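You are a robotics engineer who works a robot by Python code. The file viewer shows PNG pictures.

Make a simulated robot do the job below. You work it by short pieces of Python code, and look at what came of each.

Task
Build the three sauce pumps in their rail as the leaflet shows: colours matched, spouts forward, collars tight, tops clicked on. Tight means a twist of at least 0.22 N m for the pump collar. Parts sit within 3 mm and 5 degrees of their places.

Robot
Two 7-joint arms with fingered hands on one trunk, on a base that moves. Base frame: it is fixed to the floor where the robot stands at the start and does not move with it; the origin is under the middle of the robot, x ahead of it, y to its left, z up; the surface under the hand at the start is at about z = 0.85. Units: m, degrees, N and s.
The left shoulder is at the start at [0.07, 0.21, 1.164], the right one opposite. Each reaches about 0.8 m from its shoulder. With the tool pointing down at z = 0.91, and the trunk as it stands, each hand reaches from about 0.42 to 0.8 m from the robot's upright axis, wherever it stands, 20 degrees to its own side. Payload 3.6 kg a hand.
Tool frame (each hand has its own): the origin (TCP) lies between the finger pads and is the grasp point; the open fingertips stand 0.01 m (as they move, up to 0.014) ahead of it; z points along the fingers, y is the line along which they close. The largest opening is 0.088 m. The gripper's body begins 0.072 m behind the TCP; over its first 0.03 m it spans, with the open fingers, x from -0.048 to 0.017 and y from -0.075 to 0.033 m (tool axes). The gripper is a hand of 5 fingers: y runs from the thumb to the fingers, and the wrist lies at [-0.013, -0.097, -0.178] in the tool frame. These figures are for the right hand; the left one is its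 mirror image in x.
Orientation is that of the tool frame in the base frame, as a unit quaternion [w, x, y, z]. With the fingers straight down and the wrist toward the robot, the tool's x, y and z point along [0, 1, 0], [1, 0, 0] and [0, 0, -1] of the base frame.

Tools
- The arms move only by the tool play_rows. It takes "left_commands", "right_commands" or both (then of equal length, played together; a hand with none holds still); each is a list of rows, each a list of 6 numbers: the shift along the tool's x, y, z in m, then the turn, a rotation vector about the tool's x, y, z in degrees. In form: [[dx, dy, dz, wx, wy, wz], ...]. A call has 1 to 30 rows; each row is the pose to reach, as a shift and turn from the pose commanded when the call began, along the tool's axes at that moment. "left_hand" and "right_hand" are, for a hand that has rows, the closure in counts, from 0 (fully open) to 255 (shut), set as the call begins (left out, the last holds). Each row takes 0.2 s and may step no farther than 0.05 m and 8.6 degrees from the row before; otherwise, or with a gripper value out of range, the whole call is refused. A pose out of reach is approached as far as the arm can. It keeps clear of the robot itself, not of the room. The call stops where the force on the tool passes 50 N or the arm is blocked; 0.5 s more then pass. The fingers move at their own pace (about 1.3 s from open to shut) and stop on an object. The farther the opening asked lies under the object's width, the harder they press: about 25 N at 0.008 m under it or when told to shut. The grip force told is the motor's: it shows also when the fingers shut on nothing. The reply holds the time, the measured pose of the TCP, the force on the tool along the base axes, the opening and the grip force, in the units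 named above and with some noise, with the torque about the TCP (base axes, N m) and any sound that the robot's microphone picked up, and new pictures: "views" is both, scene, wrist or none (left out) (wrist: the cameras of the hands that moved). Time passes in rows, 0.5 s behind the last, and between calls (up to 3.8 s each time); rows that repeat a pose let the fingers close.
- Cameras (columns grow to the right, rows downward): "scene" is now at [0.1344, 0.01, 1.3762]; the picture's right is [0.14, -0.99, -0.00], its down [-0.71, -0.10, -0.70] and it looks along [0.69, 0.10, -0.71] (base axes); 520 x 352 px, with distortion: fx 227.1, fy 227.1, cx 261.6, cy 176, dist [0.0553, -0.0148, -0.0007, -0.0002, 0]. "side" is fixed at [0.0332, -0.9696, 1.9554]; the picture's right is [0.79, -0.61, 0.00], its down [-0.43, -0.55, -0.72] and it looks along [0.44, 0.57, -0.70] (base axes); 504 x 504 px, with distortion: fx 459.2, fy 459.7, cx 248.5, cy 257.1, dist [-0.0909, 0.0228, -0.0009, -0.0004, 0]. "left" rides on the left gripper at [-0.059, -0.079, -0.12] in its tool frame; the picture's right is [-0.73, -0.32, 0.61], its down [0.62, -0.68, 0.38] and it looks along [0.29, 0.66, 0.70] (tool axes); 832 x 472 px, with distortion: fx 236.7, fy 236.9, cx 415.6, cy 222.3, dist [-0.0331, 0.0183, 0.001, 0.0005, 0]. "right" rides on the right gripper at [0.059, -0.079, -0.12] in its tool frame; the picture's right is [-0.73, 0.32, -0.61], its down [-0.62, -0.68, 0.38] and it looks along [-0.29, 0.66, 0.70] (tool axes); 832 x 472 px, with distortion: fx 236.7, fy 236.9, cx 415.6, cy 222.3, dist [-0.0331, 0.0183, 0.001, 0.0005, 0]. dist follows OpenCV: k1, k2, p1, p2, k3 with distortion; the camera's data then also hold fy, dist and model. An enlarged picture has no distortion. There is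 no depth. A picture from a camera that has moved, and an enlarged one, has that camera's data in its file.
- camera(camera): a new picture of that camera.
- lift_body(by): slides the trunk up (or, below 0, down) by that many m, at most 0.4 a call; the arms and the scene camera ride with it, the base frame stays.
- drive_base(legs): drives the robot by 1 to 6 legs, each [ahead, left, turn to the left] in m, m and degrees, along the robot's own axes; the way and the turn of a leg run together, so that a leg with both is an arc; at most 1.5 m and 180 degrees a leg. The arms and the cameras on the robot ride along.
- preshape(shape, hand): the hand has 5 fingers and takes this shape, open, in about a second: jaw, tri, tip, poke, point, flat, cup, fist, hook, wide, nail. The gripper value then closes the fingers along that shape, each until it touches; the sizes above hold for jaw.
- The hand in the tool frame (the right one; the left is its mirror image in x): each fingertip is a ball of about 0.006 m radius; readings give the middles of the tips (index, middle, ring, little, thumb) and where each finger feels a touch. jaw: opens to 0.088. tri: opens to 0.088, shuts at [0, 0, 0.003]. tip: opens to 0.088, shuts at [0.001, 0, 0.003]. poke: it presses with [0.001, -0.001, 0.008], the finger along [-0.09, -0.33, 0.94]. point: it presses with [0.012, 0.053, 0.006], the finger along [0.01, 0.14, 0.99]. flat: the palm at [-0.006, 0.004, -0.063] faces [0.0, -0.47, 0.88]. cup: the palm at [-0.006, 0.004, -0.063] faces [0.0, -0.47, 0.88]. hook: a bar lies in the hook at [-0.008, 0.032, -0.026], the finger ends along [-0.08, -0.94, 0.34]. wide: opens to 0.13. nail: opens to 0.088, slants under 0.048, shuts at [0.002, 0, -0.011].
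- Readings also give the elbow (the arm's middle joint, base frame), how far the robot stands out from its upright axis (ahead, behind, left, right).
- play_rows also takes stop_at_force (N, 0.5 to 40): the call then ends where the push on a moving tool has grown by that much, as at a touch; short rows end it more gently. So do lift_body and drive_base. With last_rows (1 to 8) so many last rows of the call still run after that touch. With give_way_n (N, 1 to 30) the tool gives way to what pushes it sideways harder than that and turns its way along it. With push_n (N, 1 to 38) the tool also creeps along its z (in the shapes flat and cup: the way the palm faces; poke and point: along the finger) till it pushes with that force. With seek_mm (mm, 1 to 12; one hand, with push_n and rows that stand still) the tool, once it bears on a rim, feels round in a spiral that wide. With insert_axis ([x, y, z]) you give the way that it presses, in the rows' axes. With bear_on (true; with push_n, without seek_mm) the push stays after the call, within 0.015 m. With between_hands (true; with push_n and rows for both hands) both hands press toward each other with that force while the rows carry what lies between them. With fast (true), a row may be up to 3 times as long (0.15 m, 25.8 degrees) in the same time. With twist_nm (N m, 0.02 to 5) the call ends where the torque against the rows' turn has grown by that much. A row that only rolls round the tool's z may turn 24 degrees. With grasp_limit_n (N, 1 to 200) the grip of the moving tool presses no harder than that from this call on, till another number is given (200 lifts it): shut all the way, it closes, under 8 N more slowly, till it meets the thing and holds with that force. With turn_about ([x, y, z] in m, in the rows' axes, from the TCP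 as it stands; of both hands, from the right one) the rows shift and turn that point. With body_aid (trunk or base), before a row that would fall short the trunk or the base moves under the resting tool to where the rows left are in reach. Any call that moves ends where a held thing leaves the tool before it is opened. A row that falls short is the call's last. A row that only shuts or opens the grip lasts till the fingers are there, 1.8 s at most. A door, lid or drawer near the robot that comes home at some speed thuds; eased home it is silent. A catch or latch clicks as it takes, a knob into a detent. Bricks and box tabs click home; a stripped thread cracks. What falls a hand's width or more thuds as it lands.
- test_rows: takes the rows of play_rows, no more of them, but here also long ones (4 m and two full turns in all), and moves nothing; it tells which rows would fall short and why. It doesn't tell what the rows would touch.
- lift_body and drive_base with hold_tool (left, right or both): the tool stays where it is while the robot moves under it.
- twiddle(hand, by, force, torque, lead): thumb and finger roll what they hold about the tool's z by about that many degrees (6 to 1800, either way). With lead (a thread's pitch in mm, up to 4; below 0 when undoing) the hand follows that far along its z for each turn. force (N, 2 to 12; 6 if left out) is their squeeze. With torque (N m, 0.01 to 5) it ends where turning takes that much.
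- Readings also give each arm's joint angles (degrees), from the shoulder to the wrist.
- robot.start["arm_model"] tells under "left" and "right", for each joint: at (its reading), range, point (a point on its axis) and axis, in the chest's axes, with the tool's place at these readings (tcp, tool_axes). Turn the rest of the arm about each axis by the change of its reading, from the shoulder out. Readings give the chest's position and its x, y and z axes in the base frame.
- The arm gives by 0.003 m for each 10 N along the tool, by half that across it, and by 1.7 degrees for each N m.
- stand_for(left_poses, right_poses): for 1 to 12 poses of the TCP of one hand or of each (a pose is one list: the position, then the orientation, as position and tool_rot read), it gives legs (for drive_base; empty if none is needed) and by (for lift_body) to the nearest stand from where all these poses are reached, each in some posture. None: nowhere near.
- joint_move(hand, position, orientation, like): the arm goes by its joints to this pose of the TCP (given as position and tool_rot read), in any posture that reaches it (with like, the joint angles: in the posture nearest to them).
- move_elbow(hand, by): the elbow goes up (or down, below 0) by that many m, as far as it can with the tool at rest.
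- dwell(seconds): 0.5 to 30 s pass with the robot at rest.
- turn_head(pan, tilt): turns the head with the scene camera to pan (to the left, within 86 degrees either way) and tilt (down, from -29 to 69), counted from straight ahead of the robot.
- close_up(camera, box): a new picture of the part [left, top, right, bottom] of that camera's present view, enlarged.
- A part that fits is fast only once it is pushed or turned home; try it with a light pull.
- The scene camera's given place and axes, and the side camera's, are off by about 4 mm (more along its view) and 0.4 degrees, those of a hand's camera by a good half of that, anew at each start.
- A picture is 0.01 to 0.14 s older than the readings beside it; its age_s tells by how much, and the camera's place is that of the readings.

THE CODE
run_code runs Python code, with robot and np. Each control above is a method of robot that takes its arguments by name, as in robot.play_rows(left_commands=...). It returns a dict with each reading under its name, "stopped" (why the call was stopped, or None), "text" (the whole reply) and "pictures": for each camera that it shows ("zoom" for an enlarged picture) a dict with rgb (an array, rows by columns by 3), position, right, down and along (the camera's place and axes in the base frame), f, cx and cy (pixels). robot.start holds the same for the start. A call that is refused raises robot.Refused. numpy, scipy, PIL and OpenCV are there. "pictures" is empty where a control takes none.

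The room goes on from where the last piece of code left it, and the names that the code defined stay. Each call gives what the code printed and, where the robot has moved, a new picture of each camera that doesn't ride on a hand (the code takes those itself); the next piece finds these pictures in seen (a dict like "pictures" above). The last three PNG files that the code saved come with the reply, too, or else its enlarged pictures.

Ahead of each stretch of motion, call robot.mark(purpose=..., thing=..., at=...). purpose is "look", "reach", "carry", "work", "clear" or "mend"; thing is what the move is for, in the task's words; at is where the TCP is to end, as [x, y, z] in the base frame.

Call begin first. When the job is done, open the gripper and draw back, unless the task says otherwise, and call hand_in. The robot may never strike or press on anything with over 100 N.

Request:
begin()

```text
The code runs in /workdir/runs/start0.
t: 0.0
left_position: [0.5673, -0.0141, 1.1461]
left_tool_rot: [-0.001, 0.707, 0.707, 0.0]
left_wrist_force: [-0.4, 0.6, 0.1]
left_wrist_torque: [0.01, -0.01, -0.03]
left_width: 0.0874
left_finger_force: 0.1
left_shape: jaw
left_fingertips: [[-0.0044, 0.0496, 0.0016], [0.0081, 0.0506, 0.0033], [0.0235, 0.0495, 0.0001], [0.0363, 0.0484, -0.0159], [-0.0008, -0.0492, 0.001]]
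left_joint angles: [116.2, 15.1, -95.6, 85.3, 80.1, -80.9, 71.6]
left_elbow: [0.3439, 0.2641, 1.2961]
right_position: [0.431, -0.3453, 1.1304]
right_tool_rot: [-0.001, 0.707, 0.708, 0.0]
right_wrist_force: [0.0, -0.4, 0.8]
right_wrist_torque: [-0.02, 0.02, -0.01]
right_width: 0.0878
right_finger_force: 0.2
right_shape: jaw
right_fingertips: [[0.0044, 0.0493, 0.0018], [-0.0088, 0.0497, 0.0033], [-0.022, 0.0508, -0.0003], [-0.0366, 0.0481, -0.0155], [0.0002, -0.0499, 0.0007]]
right_joint angles: [11.4, 110.1, 7.0, 124.1, 94.7, -63.7, 38.7]
right_elbow: [0.0783, -0.4976, 1.2771]
trunk travel left (down, up): [-0.7, 0.24]
robot x, y, heading: [-0.0019, -0.002, 0.1]
stands out: [0.633, 0.267, 0.324, 0.575]
chest position: [0.0021, -0.0024, 1.164]
chest axes: [[1.0, 0.0, -0.0024], [0.0, 1.0, 0.0013], [0.0024, -0.0013, 1.0]]
head pan, tilt: [8.3, 45.4]
at 0 s; pictures: scene, side
```

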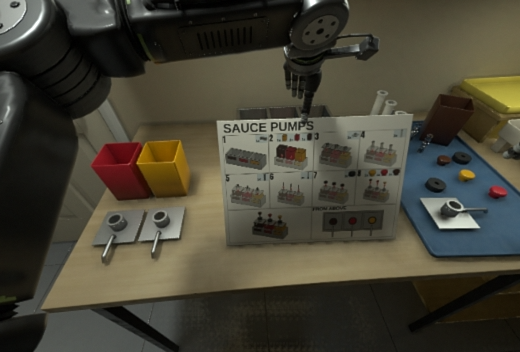

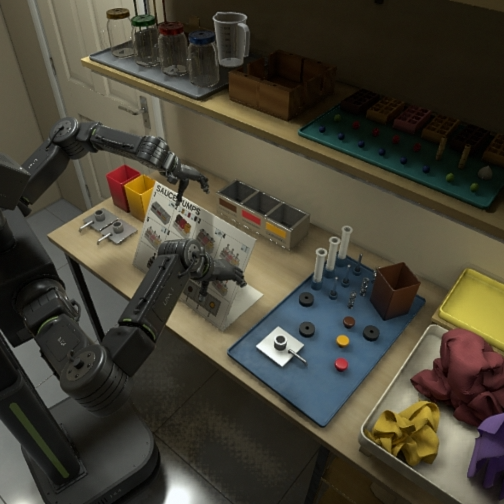

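```python
from PIL import Image
import cv2, json
print(robot.start.keys())
print(robot.start['arm_model'])
def save(p,name):
    Image.fromarray(p['rgb']).save(name)
r=robot.close_up(camera='scene',box=[210,110,410,250])
print(r['text'])
z=r['pictures']['zoom']; print({k:v for k,v in z.items() if k!='rgb'}, z['rgb'].shape)
save(z,'a.png')
r=robot.close_up(camera='scene',box=[218,128,318,210]); save(r['pictures']['zoom'],'b.png')
r=robot.close_up(camera='scene',box=[308,128,408,210]); save(r['pictures']['zoom'],'c.png')
```

```text
dict_keys(['stopped', 'text', 't', 'left_position', 'left_tool_rot', 'left_wrist_force', 'left_wrist_torque', 'left_width', 'left_finger_force', 'left_shape', 'left_fingertips', 'left_joint angles', 'left_elbow', 'right_position', 'right_tool_rot', 'right_wrist_force', 'right_wrist_torque', 'right_width', 'right_finger_force', 'right_shape', 'right_fingertips', 'right_joint angles', 'right_elbow', 'trunk travel left (down, up)', 'robot x, y, heading', 'stands out', 'chest position', 'chest axes', 'head pan, tilt', 'pictures', 'arm_model'])
{'left': {'at': [116.17, 15.06, -95.58, 85.33, 80.07, -80.9, 71.65], 'range': [[-66.0, 170.0], [-23.0, 147.0], [-147.0, 147.0], [2.0, 144.0], [-164.0, 164.0], [-81.0, 81.0], [-172.0, 172.0]], 'point': [[0.0672, 0.1439, 0.0001], [0.0672, 0.2118, 0.0], [0.1469, 0.2358, 0.0394], [0.3407, 0.2637, 0.1321], [0.3973, 0.1863, 0.1503], [0.4655, 0.0008, 0.1629], [0.4988, 0.0007, 0.1191]], 'axis': [[0.0, -1.0, 0.0013], [-0.4432, 0.0012, 0.8964], [-0.8656, -0.2603, -0.4277], [0.4185, 0.0927, -0.9035], [-0.3444, 0.9367, -0.0634], [-0.7556, -0.3167, -0.5734], [-0.6046, 0.0005, 0.7965]], 'slides': [False, False, False, False, False, False, False], 'tcp': [0.563, -0.012, -0.0146], 'tool_axes': [[-0.0011, 1.0, -0.0016], [1.0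, 0.0011, 0.0035], [0.0035, -0.0016, -1.0]]}, 'right': {'at': [11.41, 110.11, 7.04, 124.05, 94.74, -63.66, 38.71], 'range': [[-66.0, 170.0], [-23.0, 147.0], [-147.0, 147.0], [2.0, 144.0], [-164.0, 164.0], [-81.0, 81.0], [-172.0, 172.0]], 'point': [[0.0672, -0.1408, 0.0005], [0.0672, -0.2087, 0.0006], [0.0608, -0.2951, 0.0317], [0.0737, -0.4954, 0.1134], [0.1644, -0.4651, 0.133], [0.3278, -0.3541, 0.1466], [0.3611, -0.3541, 0.1028]], 'axis': [[0.0, -1.0, 0.0013], [-0.9798, -0.0003, -0.2002], [-0.0688, -0.9386, 0.3381], [-0.3067, 0.3424, 0.8881], [0.8251, 0.5608, 0.0687], [0.4983, -0.7795, 0.3795], [0.6048, -0.0011, -0.7964]], 'slides': [False, False, False, False, False, False, False], 'tcp': [0.4253, -0.3417, -0.0309], 'tool_axes': [[-0.0003, 1.0, -0.0016], [1.0, 0.0003, 0.0038], [0.0038, -0.0016, -1.0]]}}
2.54 times; it has an f, cx and cy of its own
{'position': array([0.1344, 0.01  , 1.3762]), 'right': array([ 0.1443, -0.9895, -0.0017]), 'down': array([-0.706 , -0.1018, -0.7008]), 'along': array([ 0.6933,  0.1023, -0.7133]), 'f': 577.1, 'cx': 140.3, 'cy': 166.3, 'age_s': 0.031} (353, 520, 3)
at 0 s; pictures: a.png, b.png, c.png
```

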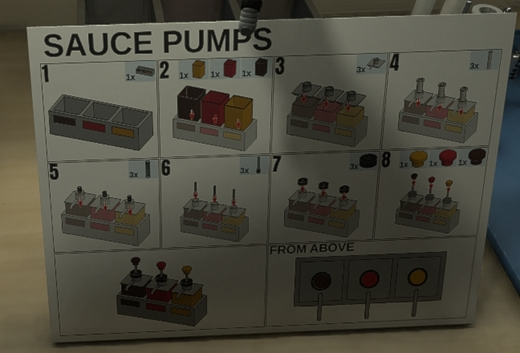

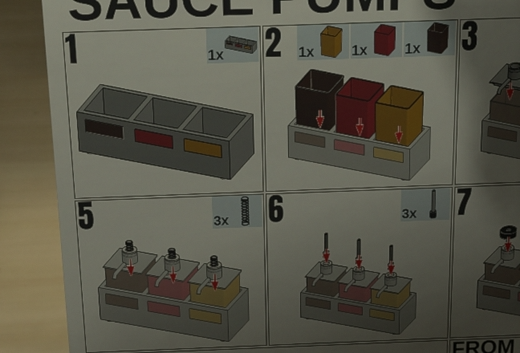

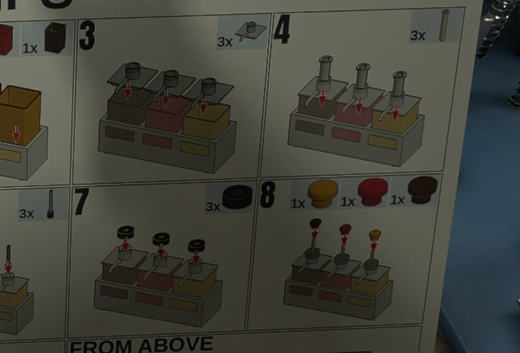

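```python
def zoom(cam,box,name,gain=1.0,up=1):
    r=robot.close_up(camera=cam,box=box); z=r['pictures']['zoom']
    im=z['rgb'].astype(np.float32)
    if gain!=1: im=255*(im/255)**(1/gain)
    im=np.clip(im,0,255).astype(np.uint8)
    if up!=1: im=cv2.resize(im,None,fx=up,fy=up,interpolation=cv2.INTER_CUBIC)
    Image.fromarray(im).save(name)
    return z
zoom('scene',[220,196,320,250],'a.png',1.5,2)
zoom('scene',[308,196,400,250],'b.png',1.5,2)
zoom('scene',[310,125,405,190],'c.png',1.5,2);
```

```text
at 0 s; pictures: a.png, b.png, c.png
```

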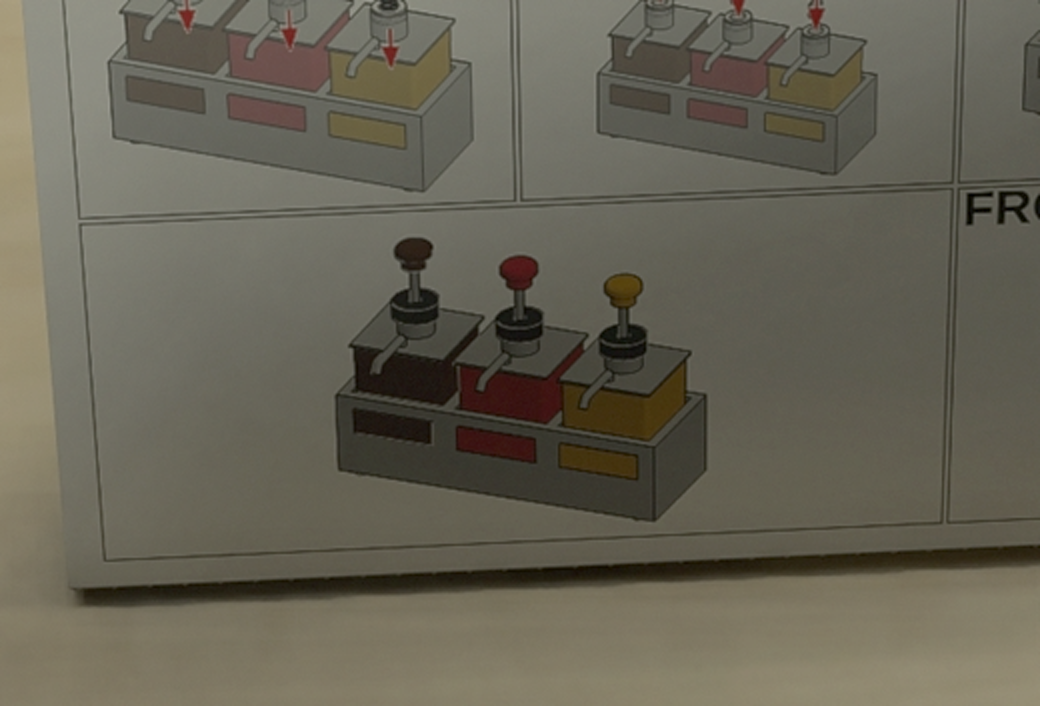

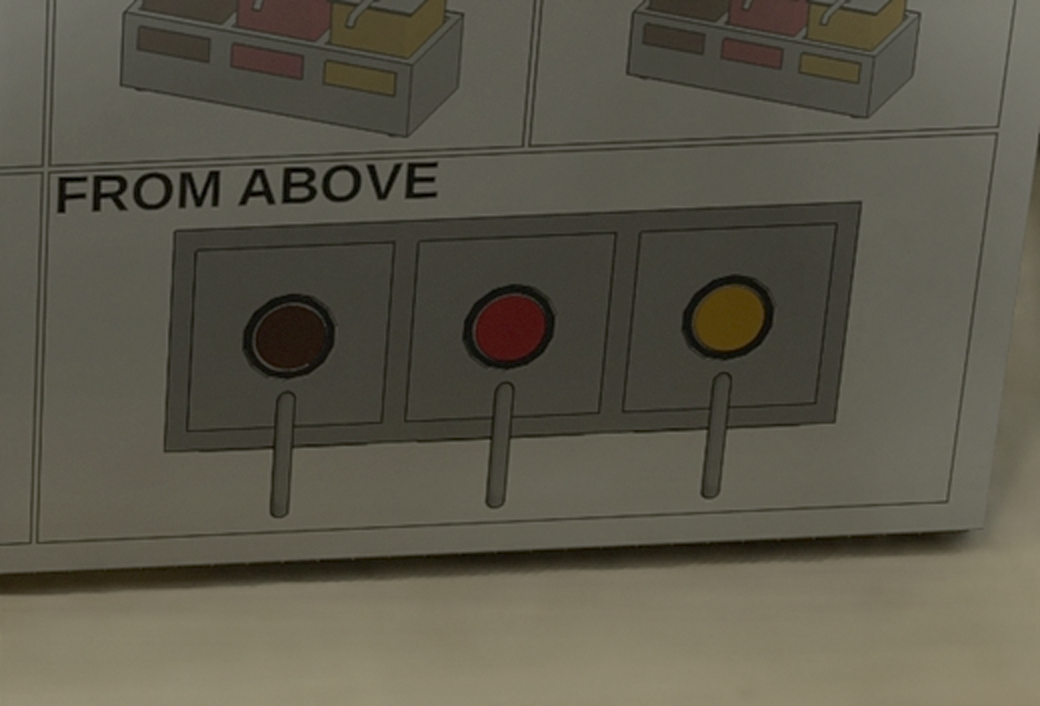

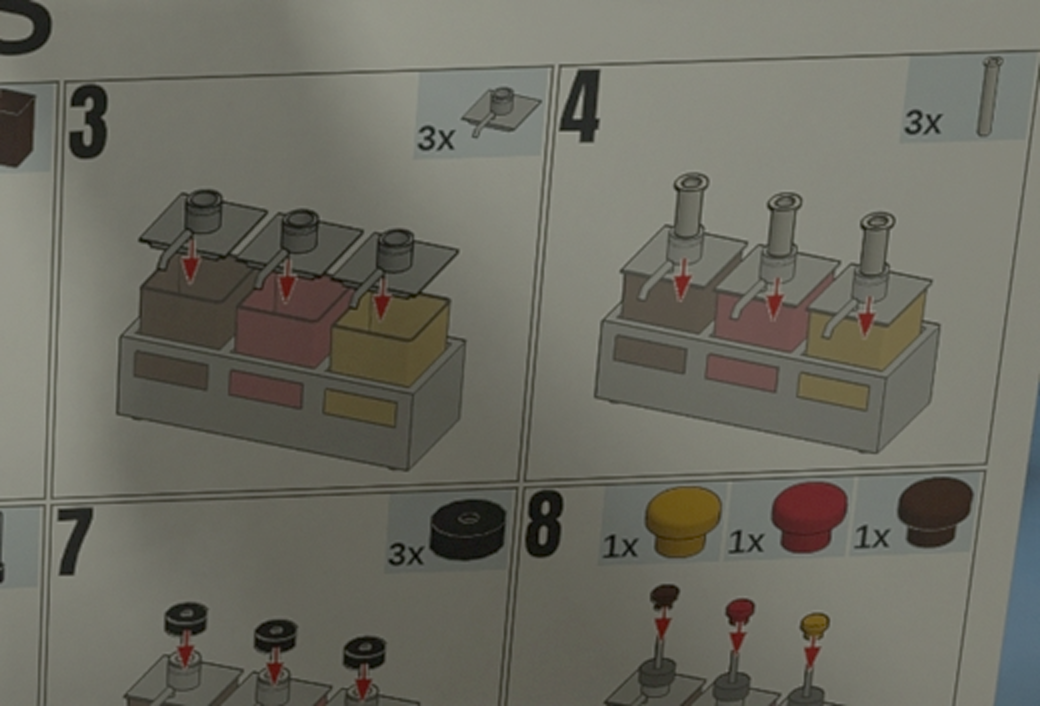

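```python
z1=zoom('side',[290,215,430,355],'a.png',1.4,2)
z2=zoom('side',[205,160,325,280],'b.png',1.4,2)
z3=zoom('side',[245,285,385,425],'c.png',1.4,2)
```

```text
at 0 s; pictures: a.png, b.png, c.png
```

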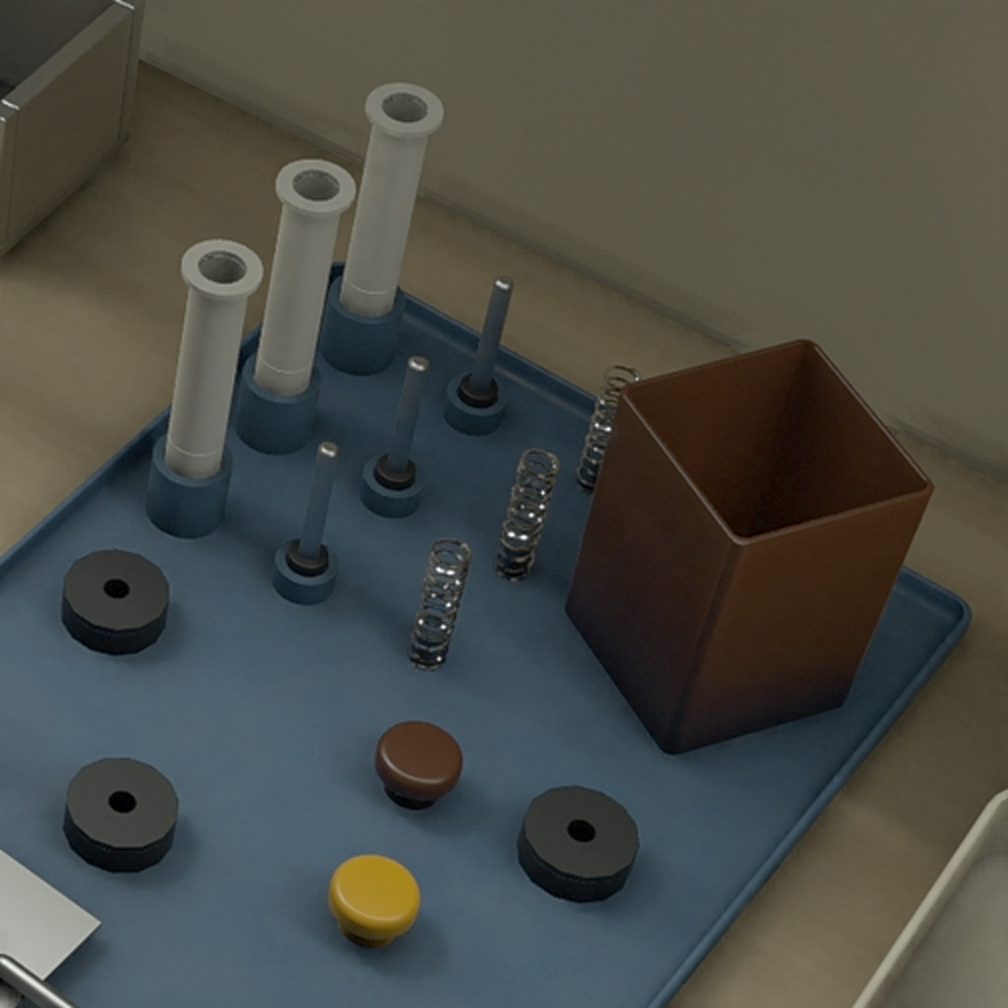

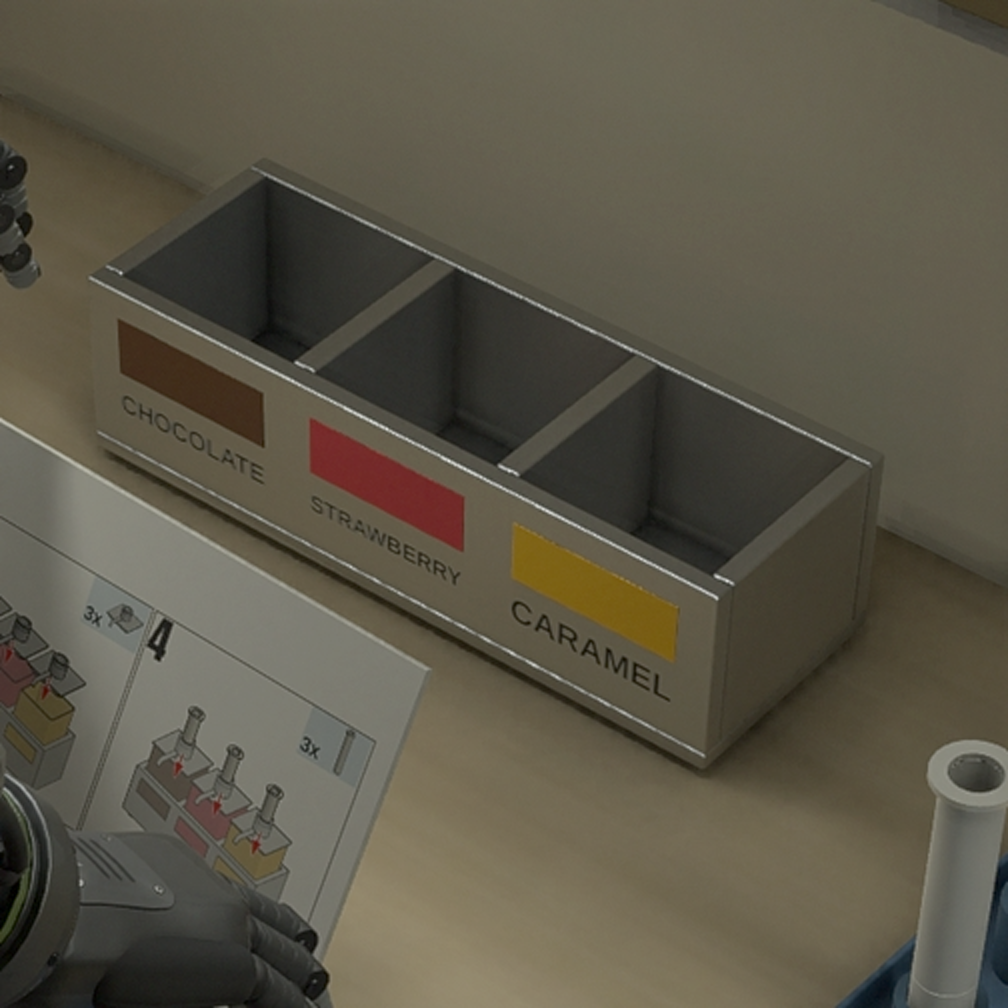

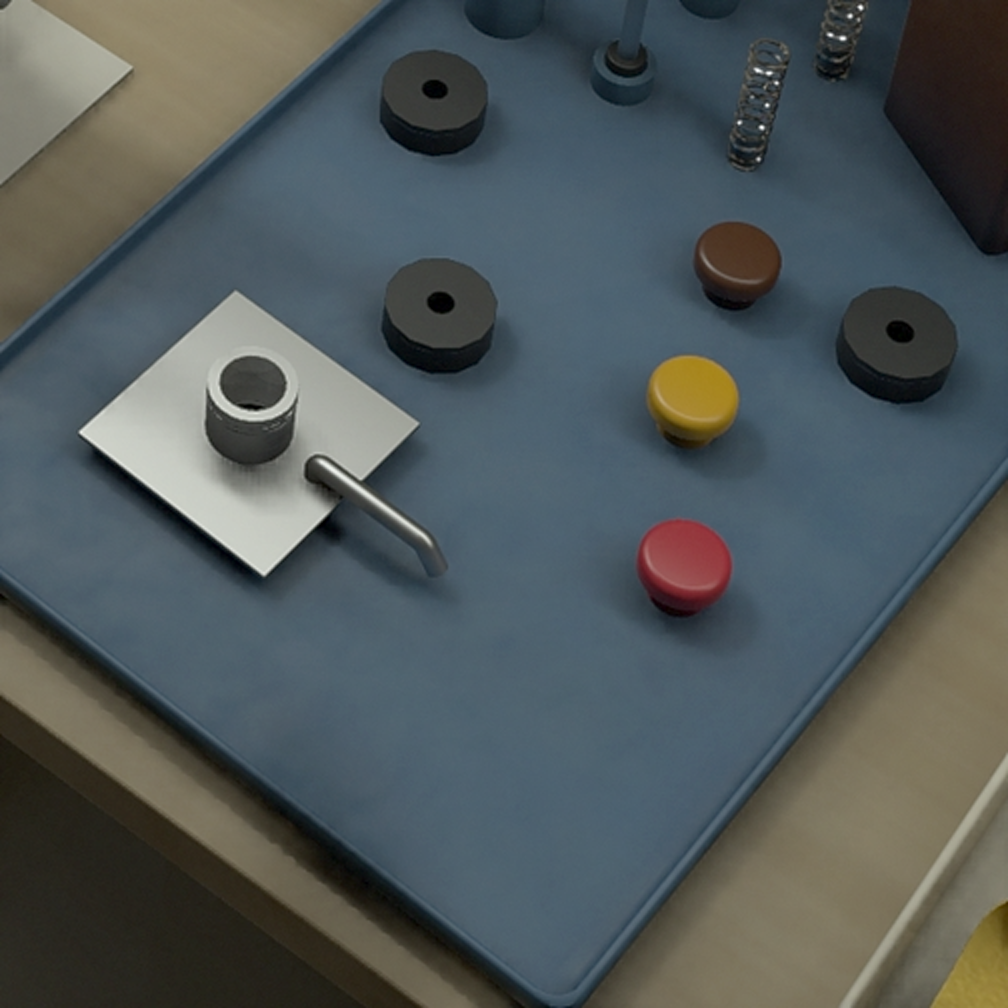

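```python
z4=zoom('scene',[80,125,210,275],'a.png',1.3,2)
L=robot.camera(camera='left')['pictures']['left']; save(L,'b.png')
R=robot.camera(camera='right')['pictures']['right']; save(R,'c.png')
print({k:v for k,v in L.items() if k!='rgb'})
print({k:v for k,v in robot.start['pictures']['side'].items() if k!='rgb'})
print({k:v for k,v in z1.items() if k!='rgb'})
```

```text
{'position': array([ 0.4879, -0.0737,  1.2674]), 'right': array([-0.3228, -0.7268, -0.6063]), 'down': array([-0.6834,  0.6222, -0.3819]), 'along': array([ 0.6548,  0.291 , -0.6976]), 'f': 236.7, 'cx': 415.6, 'cy': 222.3, 'fy': 236.9, 'dist': array([-0.0331,  0.0183,  0.001 ,  0.0005,  0.    ]), 'model': 'radial', 'age_s': 0.031}
{'position': array([ 0.0332, -0.9696,  1.9554]), 'right': array([ 0.7885, -0.615 ,  0.    ]), 'down': array([-0.4276, -0.5482, -0.7187]), 'along': array([ 0.442 ,  0.5667, -0.6953]), 'f': 459.2, 'cx': 248.5, 'cy': 257.1, 'fy': 459.7, 'dist': array([-0.0909,  0.0228, -0.0009, -0.0004,  0.    ]), 'model': 'radial', 'age_s': 0.071}
{'position': array([ 0.0332, -0.9696,  1.9554]), 'right': array([ 0.7885, -0.615 ,  0.    ]), 'down': array([-0.4276, -0.5482, -0.7187]), 'along': array([ 0.442 ,  0.5667, -0.6953]), 'f': 1612.8, 'cx': -146.0, 'cy': 151.6, 'age_s': 0.071}
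at 0 s; pictures: a.png, b.png, c.png
```

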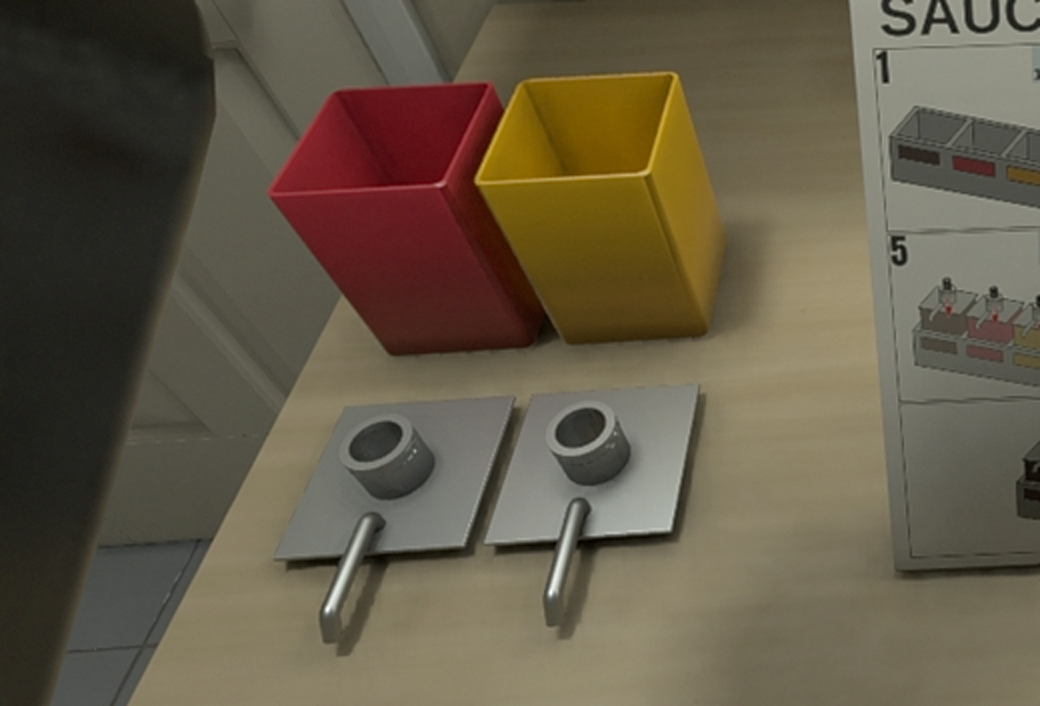

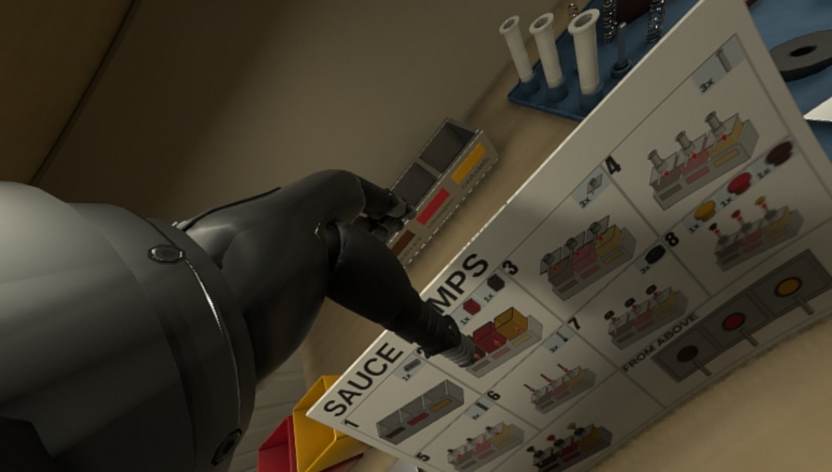

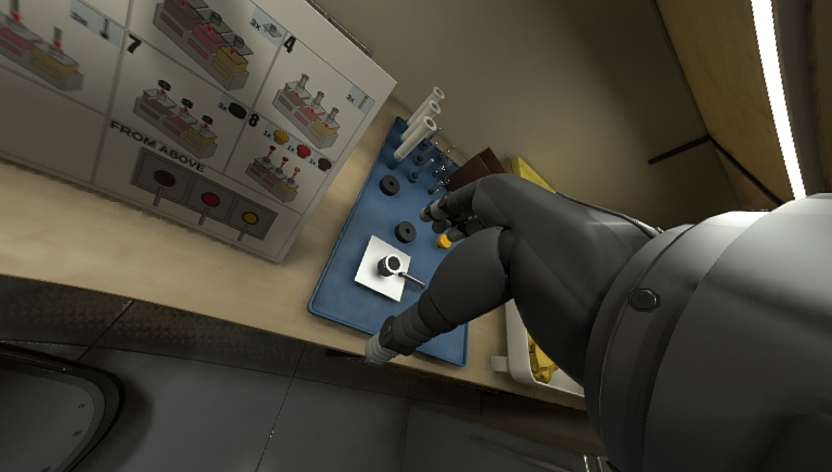

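```python
from scipy.spatial.transform import Rotation as Rot, Slerp
from scipy.optimize import least_squares
np.set_printoptions(precision=4,suppress=True,linewidth=160)
PICS={}
def cam_R(p): 
    M=np.array([p['right'],p['down'],p['along']]); 
    U,S,Vt=np.linalg.svd(M); return U@Vt
def ray(p,uv,up=1):
    u=(uv[0]+0.5)/up-0.5; v=(uv[1]+0.5)/up-0.5
    if 'dist' in p:
        K=np.array([[p['f'],0,p['cx']],[0,p.get('fy',p['f']),p['cy']],[0,0,1]])
        x,y=cv2.undistortPoints(np.array([[[u,v]]],float),K,np.array(p['dist']))[0,0]
    else: x=(u-p['cx'])/p['f']; y=(v-p['cy'])/p['f']
    d=cam_R(p).T@np.array([x,y,1.]); return np.array(p['position']),d/np.linalg.norm(d)
def proj(p,P,up=1):
    P=np.atleast_2d(np.array(P,float)); X=(P-np.array(p['position']))@cam_R(p).T
    if 'dist' in p:
        K=np.array([[p['f'],0,p['cx']],[0,p.get('fy',p['f']),p['cy']],[0,0,1]])
        uv=cv2.projectPoints(X,np.zeros(3),np.zeros(3),K,np.array(p['dist']))[0][:,0]
    else: uv=X[:,:2]/X[:,2:]*p['f']+[p['cx'],p['cy']]
    return (uv+0.5)*up-0.5
def onz(p,uv,z,up=1):
    o,d=ray(p,uv,up); return o+d*(z-o[2])/d[2]
def tri(rays):
    A=np.zeros((3,3));b=np.zeros(3)
    for o,d in rays:
        M=np.eye(3)-np.outer(d,d);A+=M;b+=M@o
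    P=np.linalg.solve(A,b)
    return P,[float(np.round(np.linalg.norm(np.cross(P-o,d))*1000,1)) for o,d in rays]
def show(z,name,gain=1.3,up=2,pts=None,lines=None,grid=False):
    im=255*(z['rgb'].astype(np.float32)/255)**(1/gain)
    im=np.clip(im,0,255).astype(np.uint8)
    if up!=1: im=cv2.resize(im,None,fx=up,fy=up,interpolation=cv2.INTER_CUBIC)
    im=np.ascontiguousarray(im)
    if grid:
        for x in range(0,im.shape[1],100):
            cv2.line(im,(x,0),(x,8),(0,255,255),1); cv2.putText(im,str(x),(x+2,18),0,0.35,(0,255,255),1)
        for y in range(0,im.shape[0],100):
            cv2.line(im,(0,y),(8,y),(0,255,255),1); cv2.putText(im,str(y),(10,y+4),0,0.35,(0,255,255),1)
    if pts is not None:
        for u,v in proj(z,pts,up):
            if abs(u)<5000 and abs(v)<5000: cv2.drawMarker(im,(int(round(u)),int(round(v))),(0,255,0),cv2.MARKER_CROSS,9,1)
    if lines is not None:
        for ln in lines:
            uv=proj(z,ln,up)
            if np.abs(uv).max()<20000: cv2.polylines(im,[np.round(uv*16).astype(np.int32)],False,(0,255,0),1,cv2.LINE_AA,4)
    Image.fromarray(im).save(name)
def Z(key,cam,box,name=None,gain=1.3,up=2,**k):
    z=robot.close_up(camera=cam,box=[int(b) for b in box])['pictures']['zoom']; z['cam']=cam
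    PICS[key]=z
    if name: show(z,name,gain,up,**k)
    return z
PICS.update(dict(side_tray=z1,side_rail=z2,side_tray2=z3,scene_left=z4))
Z('left_rail','left',[370,100,530,270],'a.png',1.8,1.5)
Z('scene_tray','scene',[365,80,520,200],'b.png',1.4,2)
Z('side_left','side',[70,150,180,260],'c.png',1.4,2)
for k in PICS: print(k,PICS[k]['rgb'].shape)
```

```text
side_tray (504, 504, 3)
side_rail (504, 504, 3)
side_tray2 (504, 504, 3)
scene_left (353, 520, 3)
left_rail (474, 832, 3)
scene_tray (353, 520, 3)
side_left (504, 504, 3)
at 0 s; pictures: a.png, b.png, c.png
```

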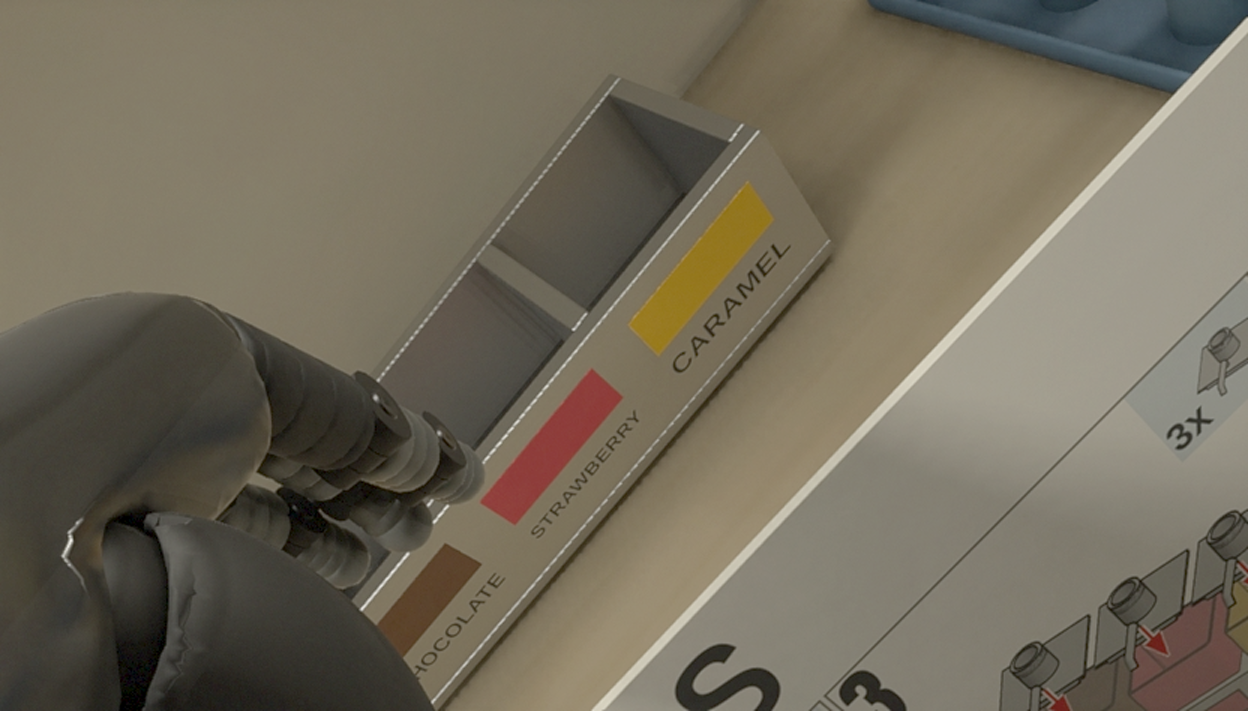

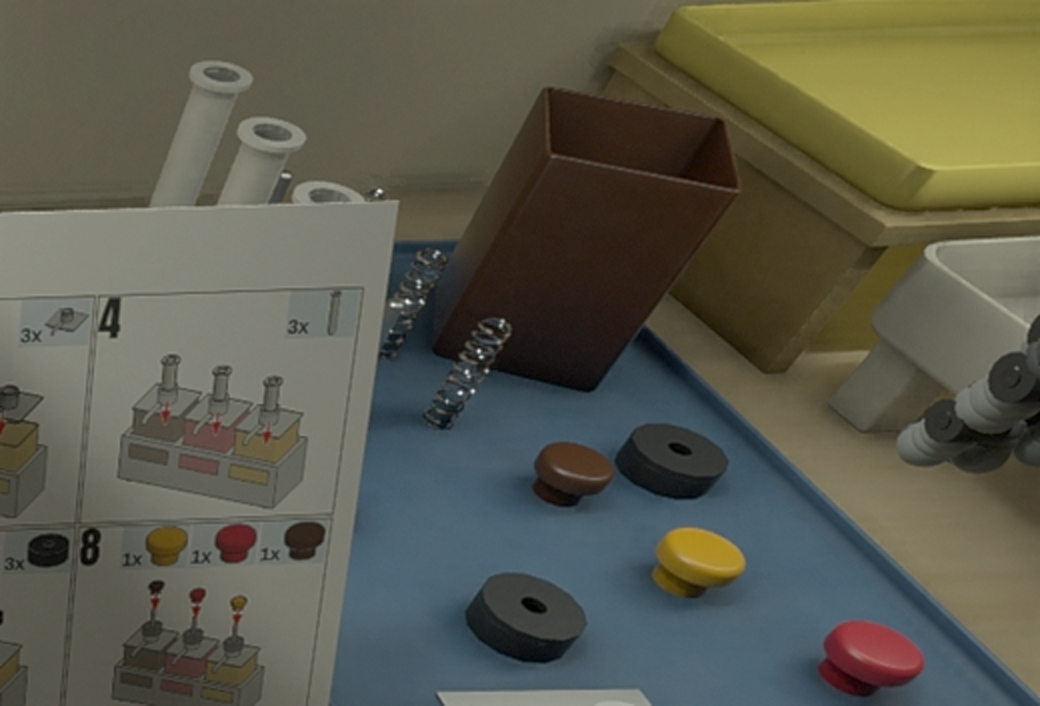

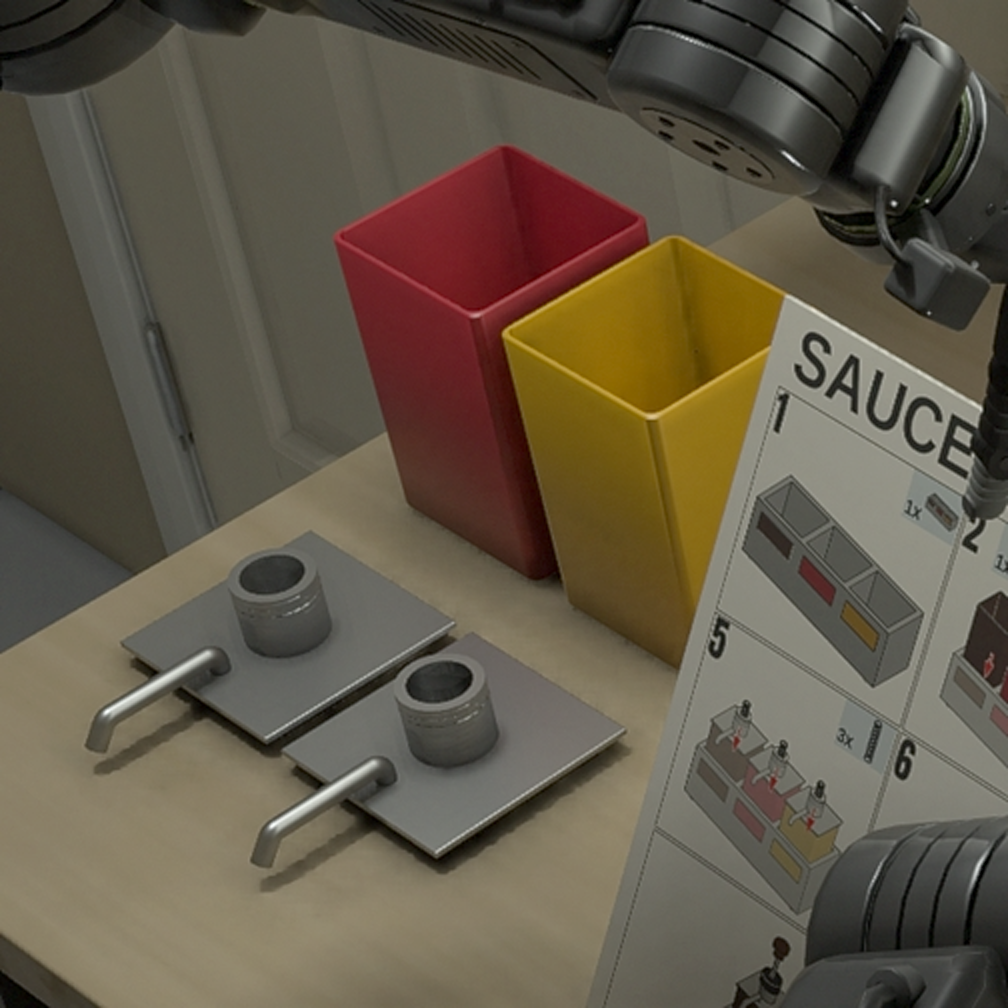

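```python
Z('right_tray','right',[340,75,520,200],'a.png',1.5,1.5)
Z('right_tray2','right',[340,200,490,310],'b.png',1.2,1.5)
Z('left_tubes','left',[480,0,690,125],'c.png',1.5,1.5)
for k in PICS: print(k,PICS[k]['rgb'].shape)
```

```text
side_tray (504, 504, 3)
side_rail (504, 504, 3)
side_tray2 (504, 504, 3)
scene_left (353, 520, 3)
left_rail (474, 832, 3)
scene_tray (353, 520, 3)
side_left (504, 504, 3)
right_tray (474, 832, 3)
right_tray2 (474, 832, 3)
left_tubes (474, 832, 3)
at 0 s; pictures: a.png, b.png, c.png
```

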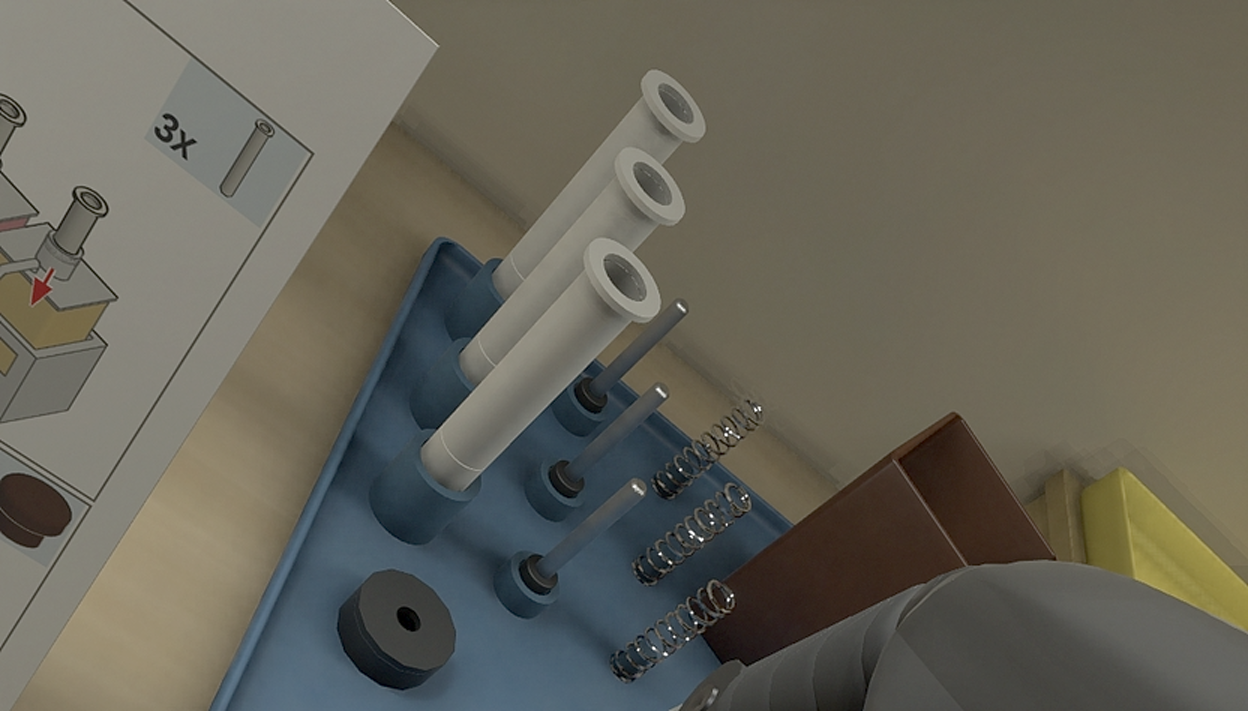

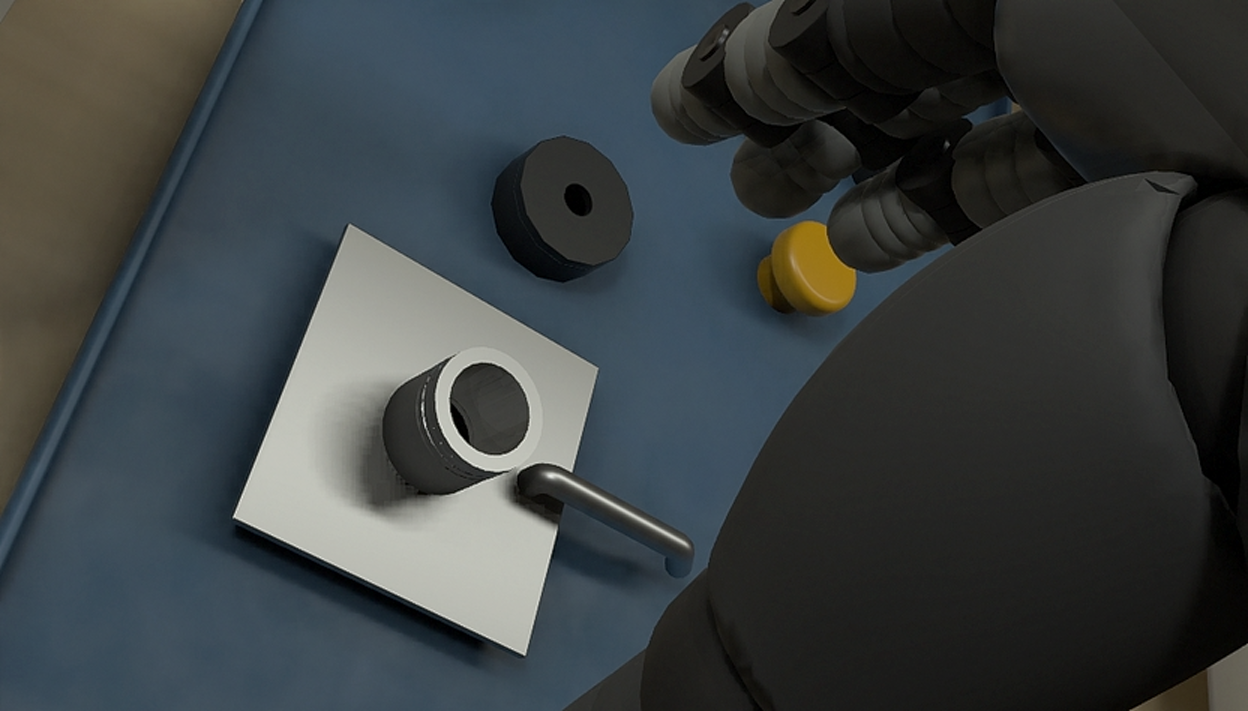

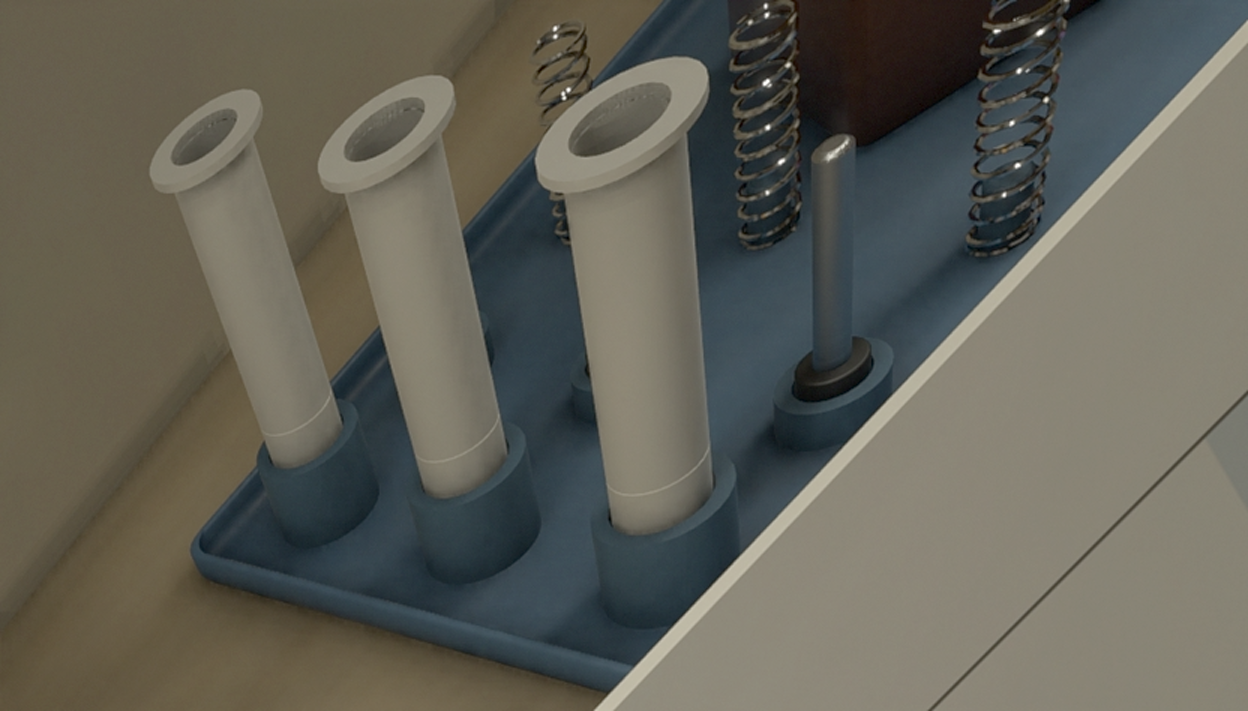

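```python
Z('side_wide','side',[60,0,360,300],'a.png',1.5,2)
Z('side_leaf','side',[120,170,290,340],'b.png',1.5,2)
Z('scene_leaf','scene',[200,85,420,255],'c.png',1.4,2)
```

```text
at 0 s; pictures: a.png, b.png, c.png
```

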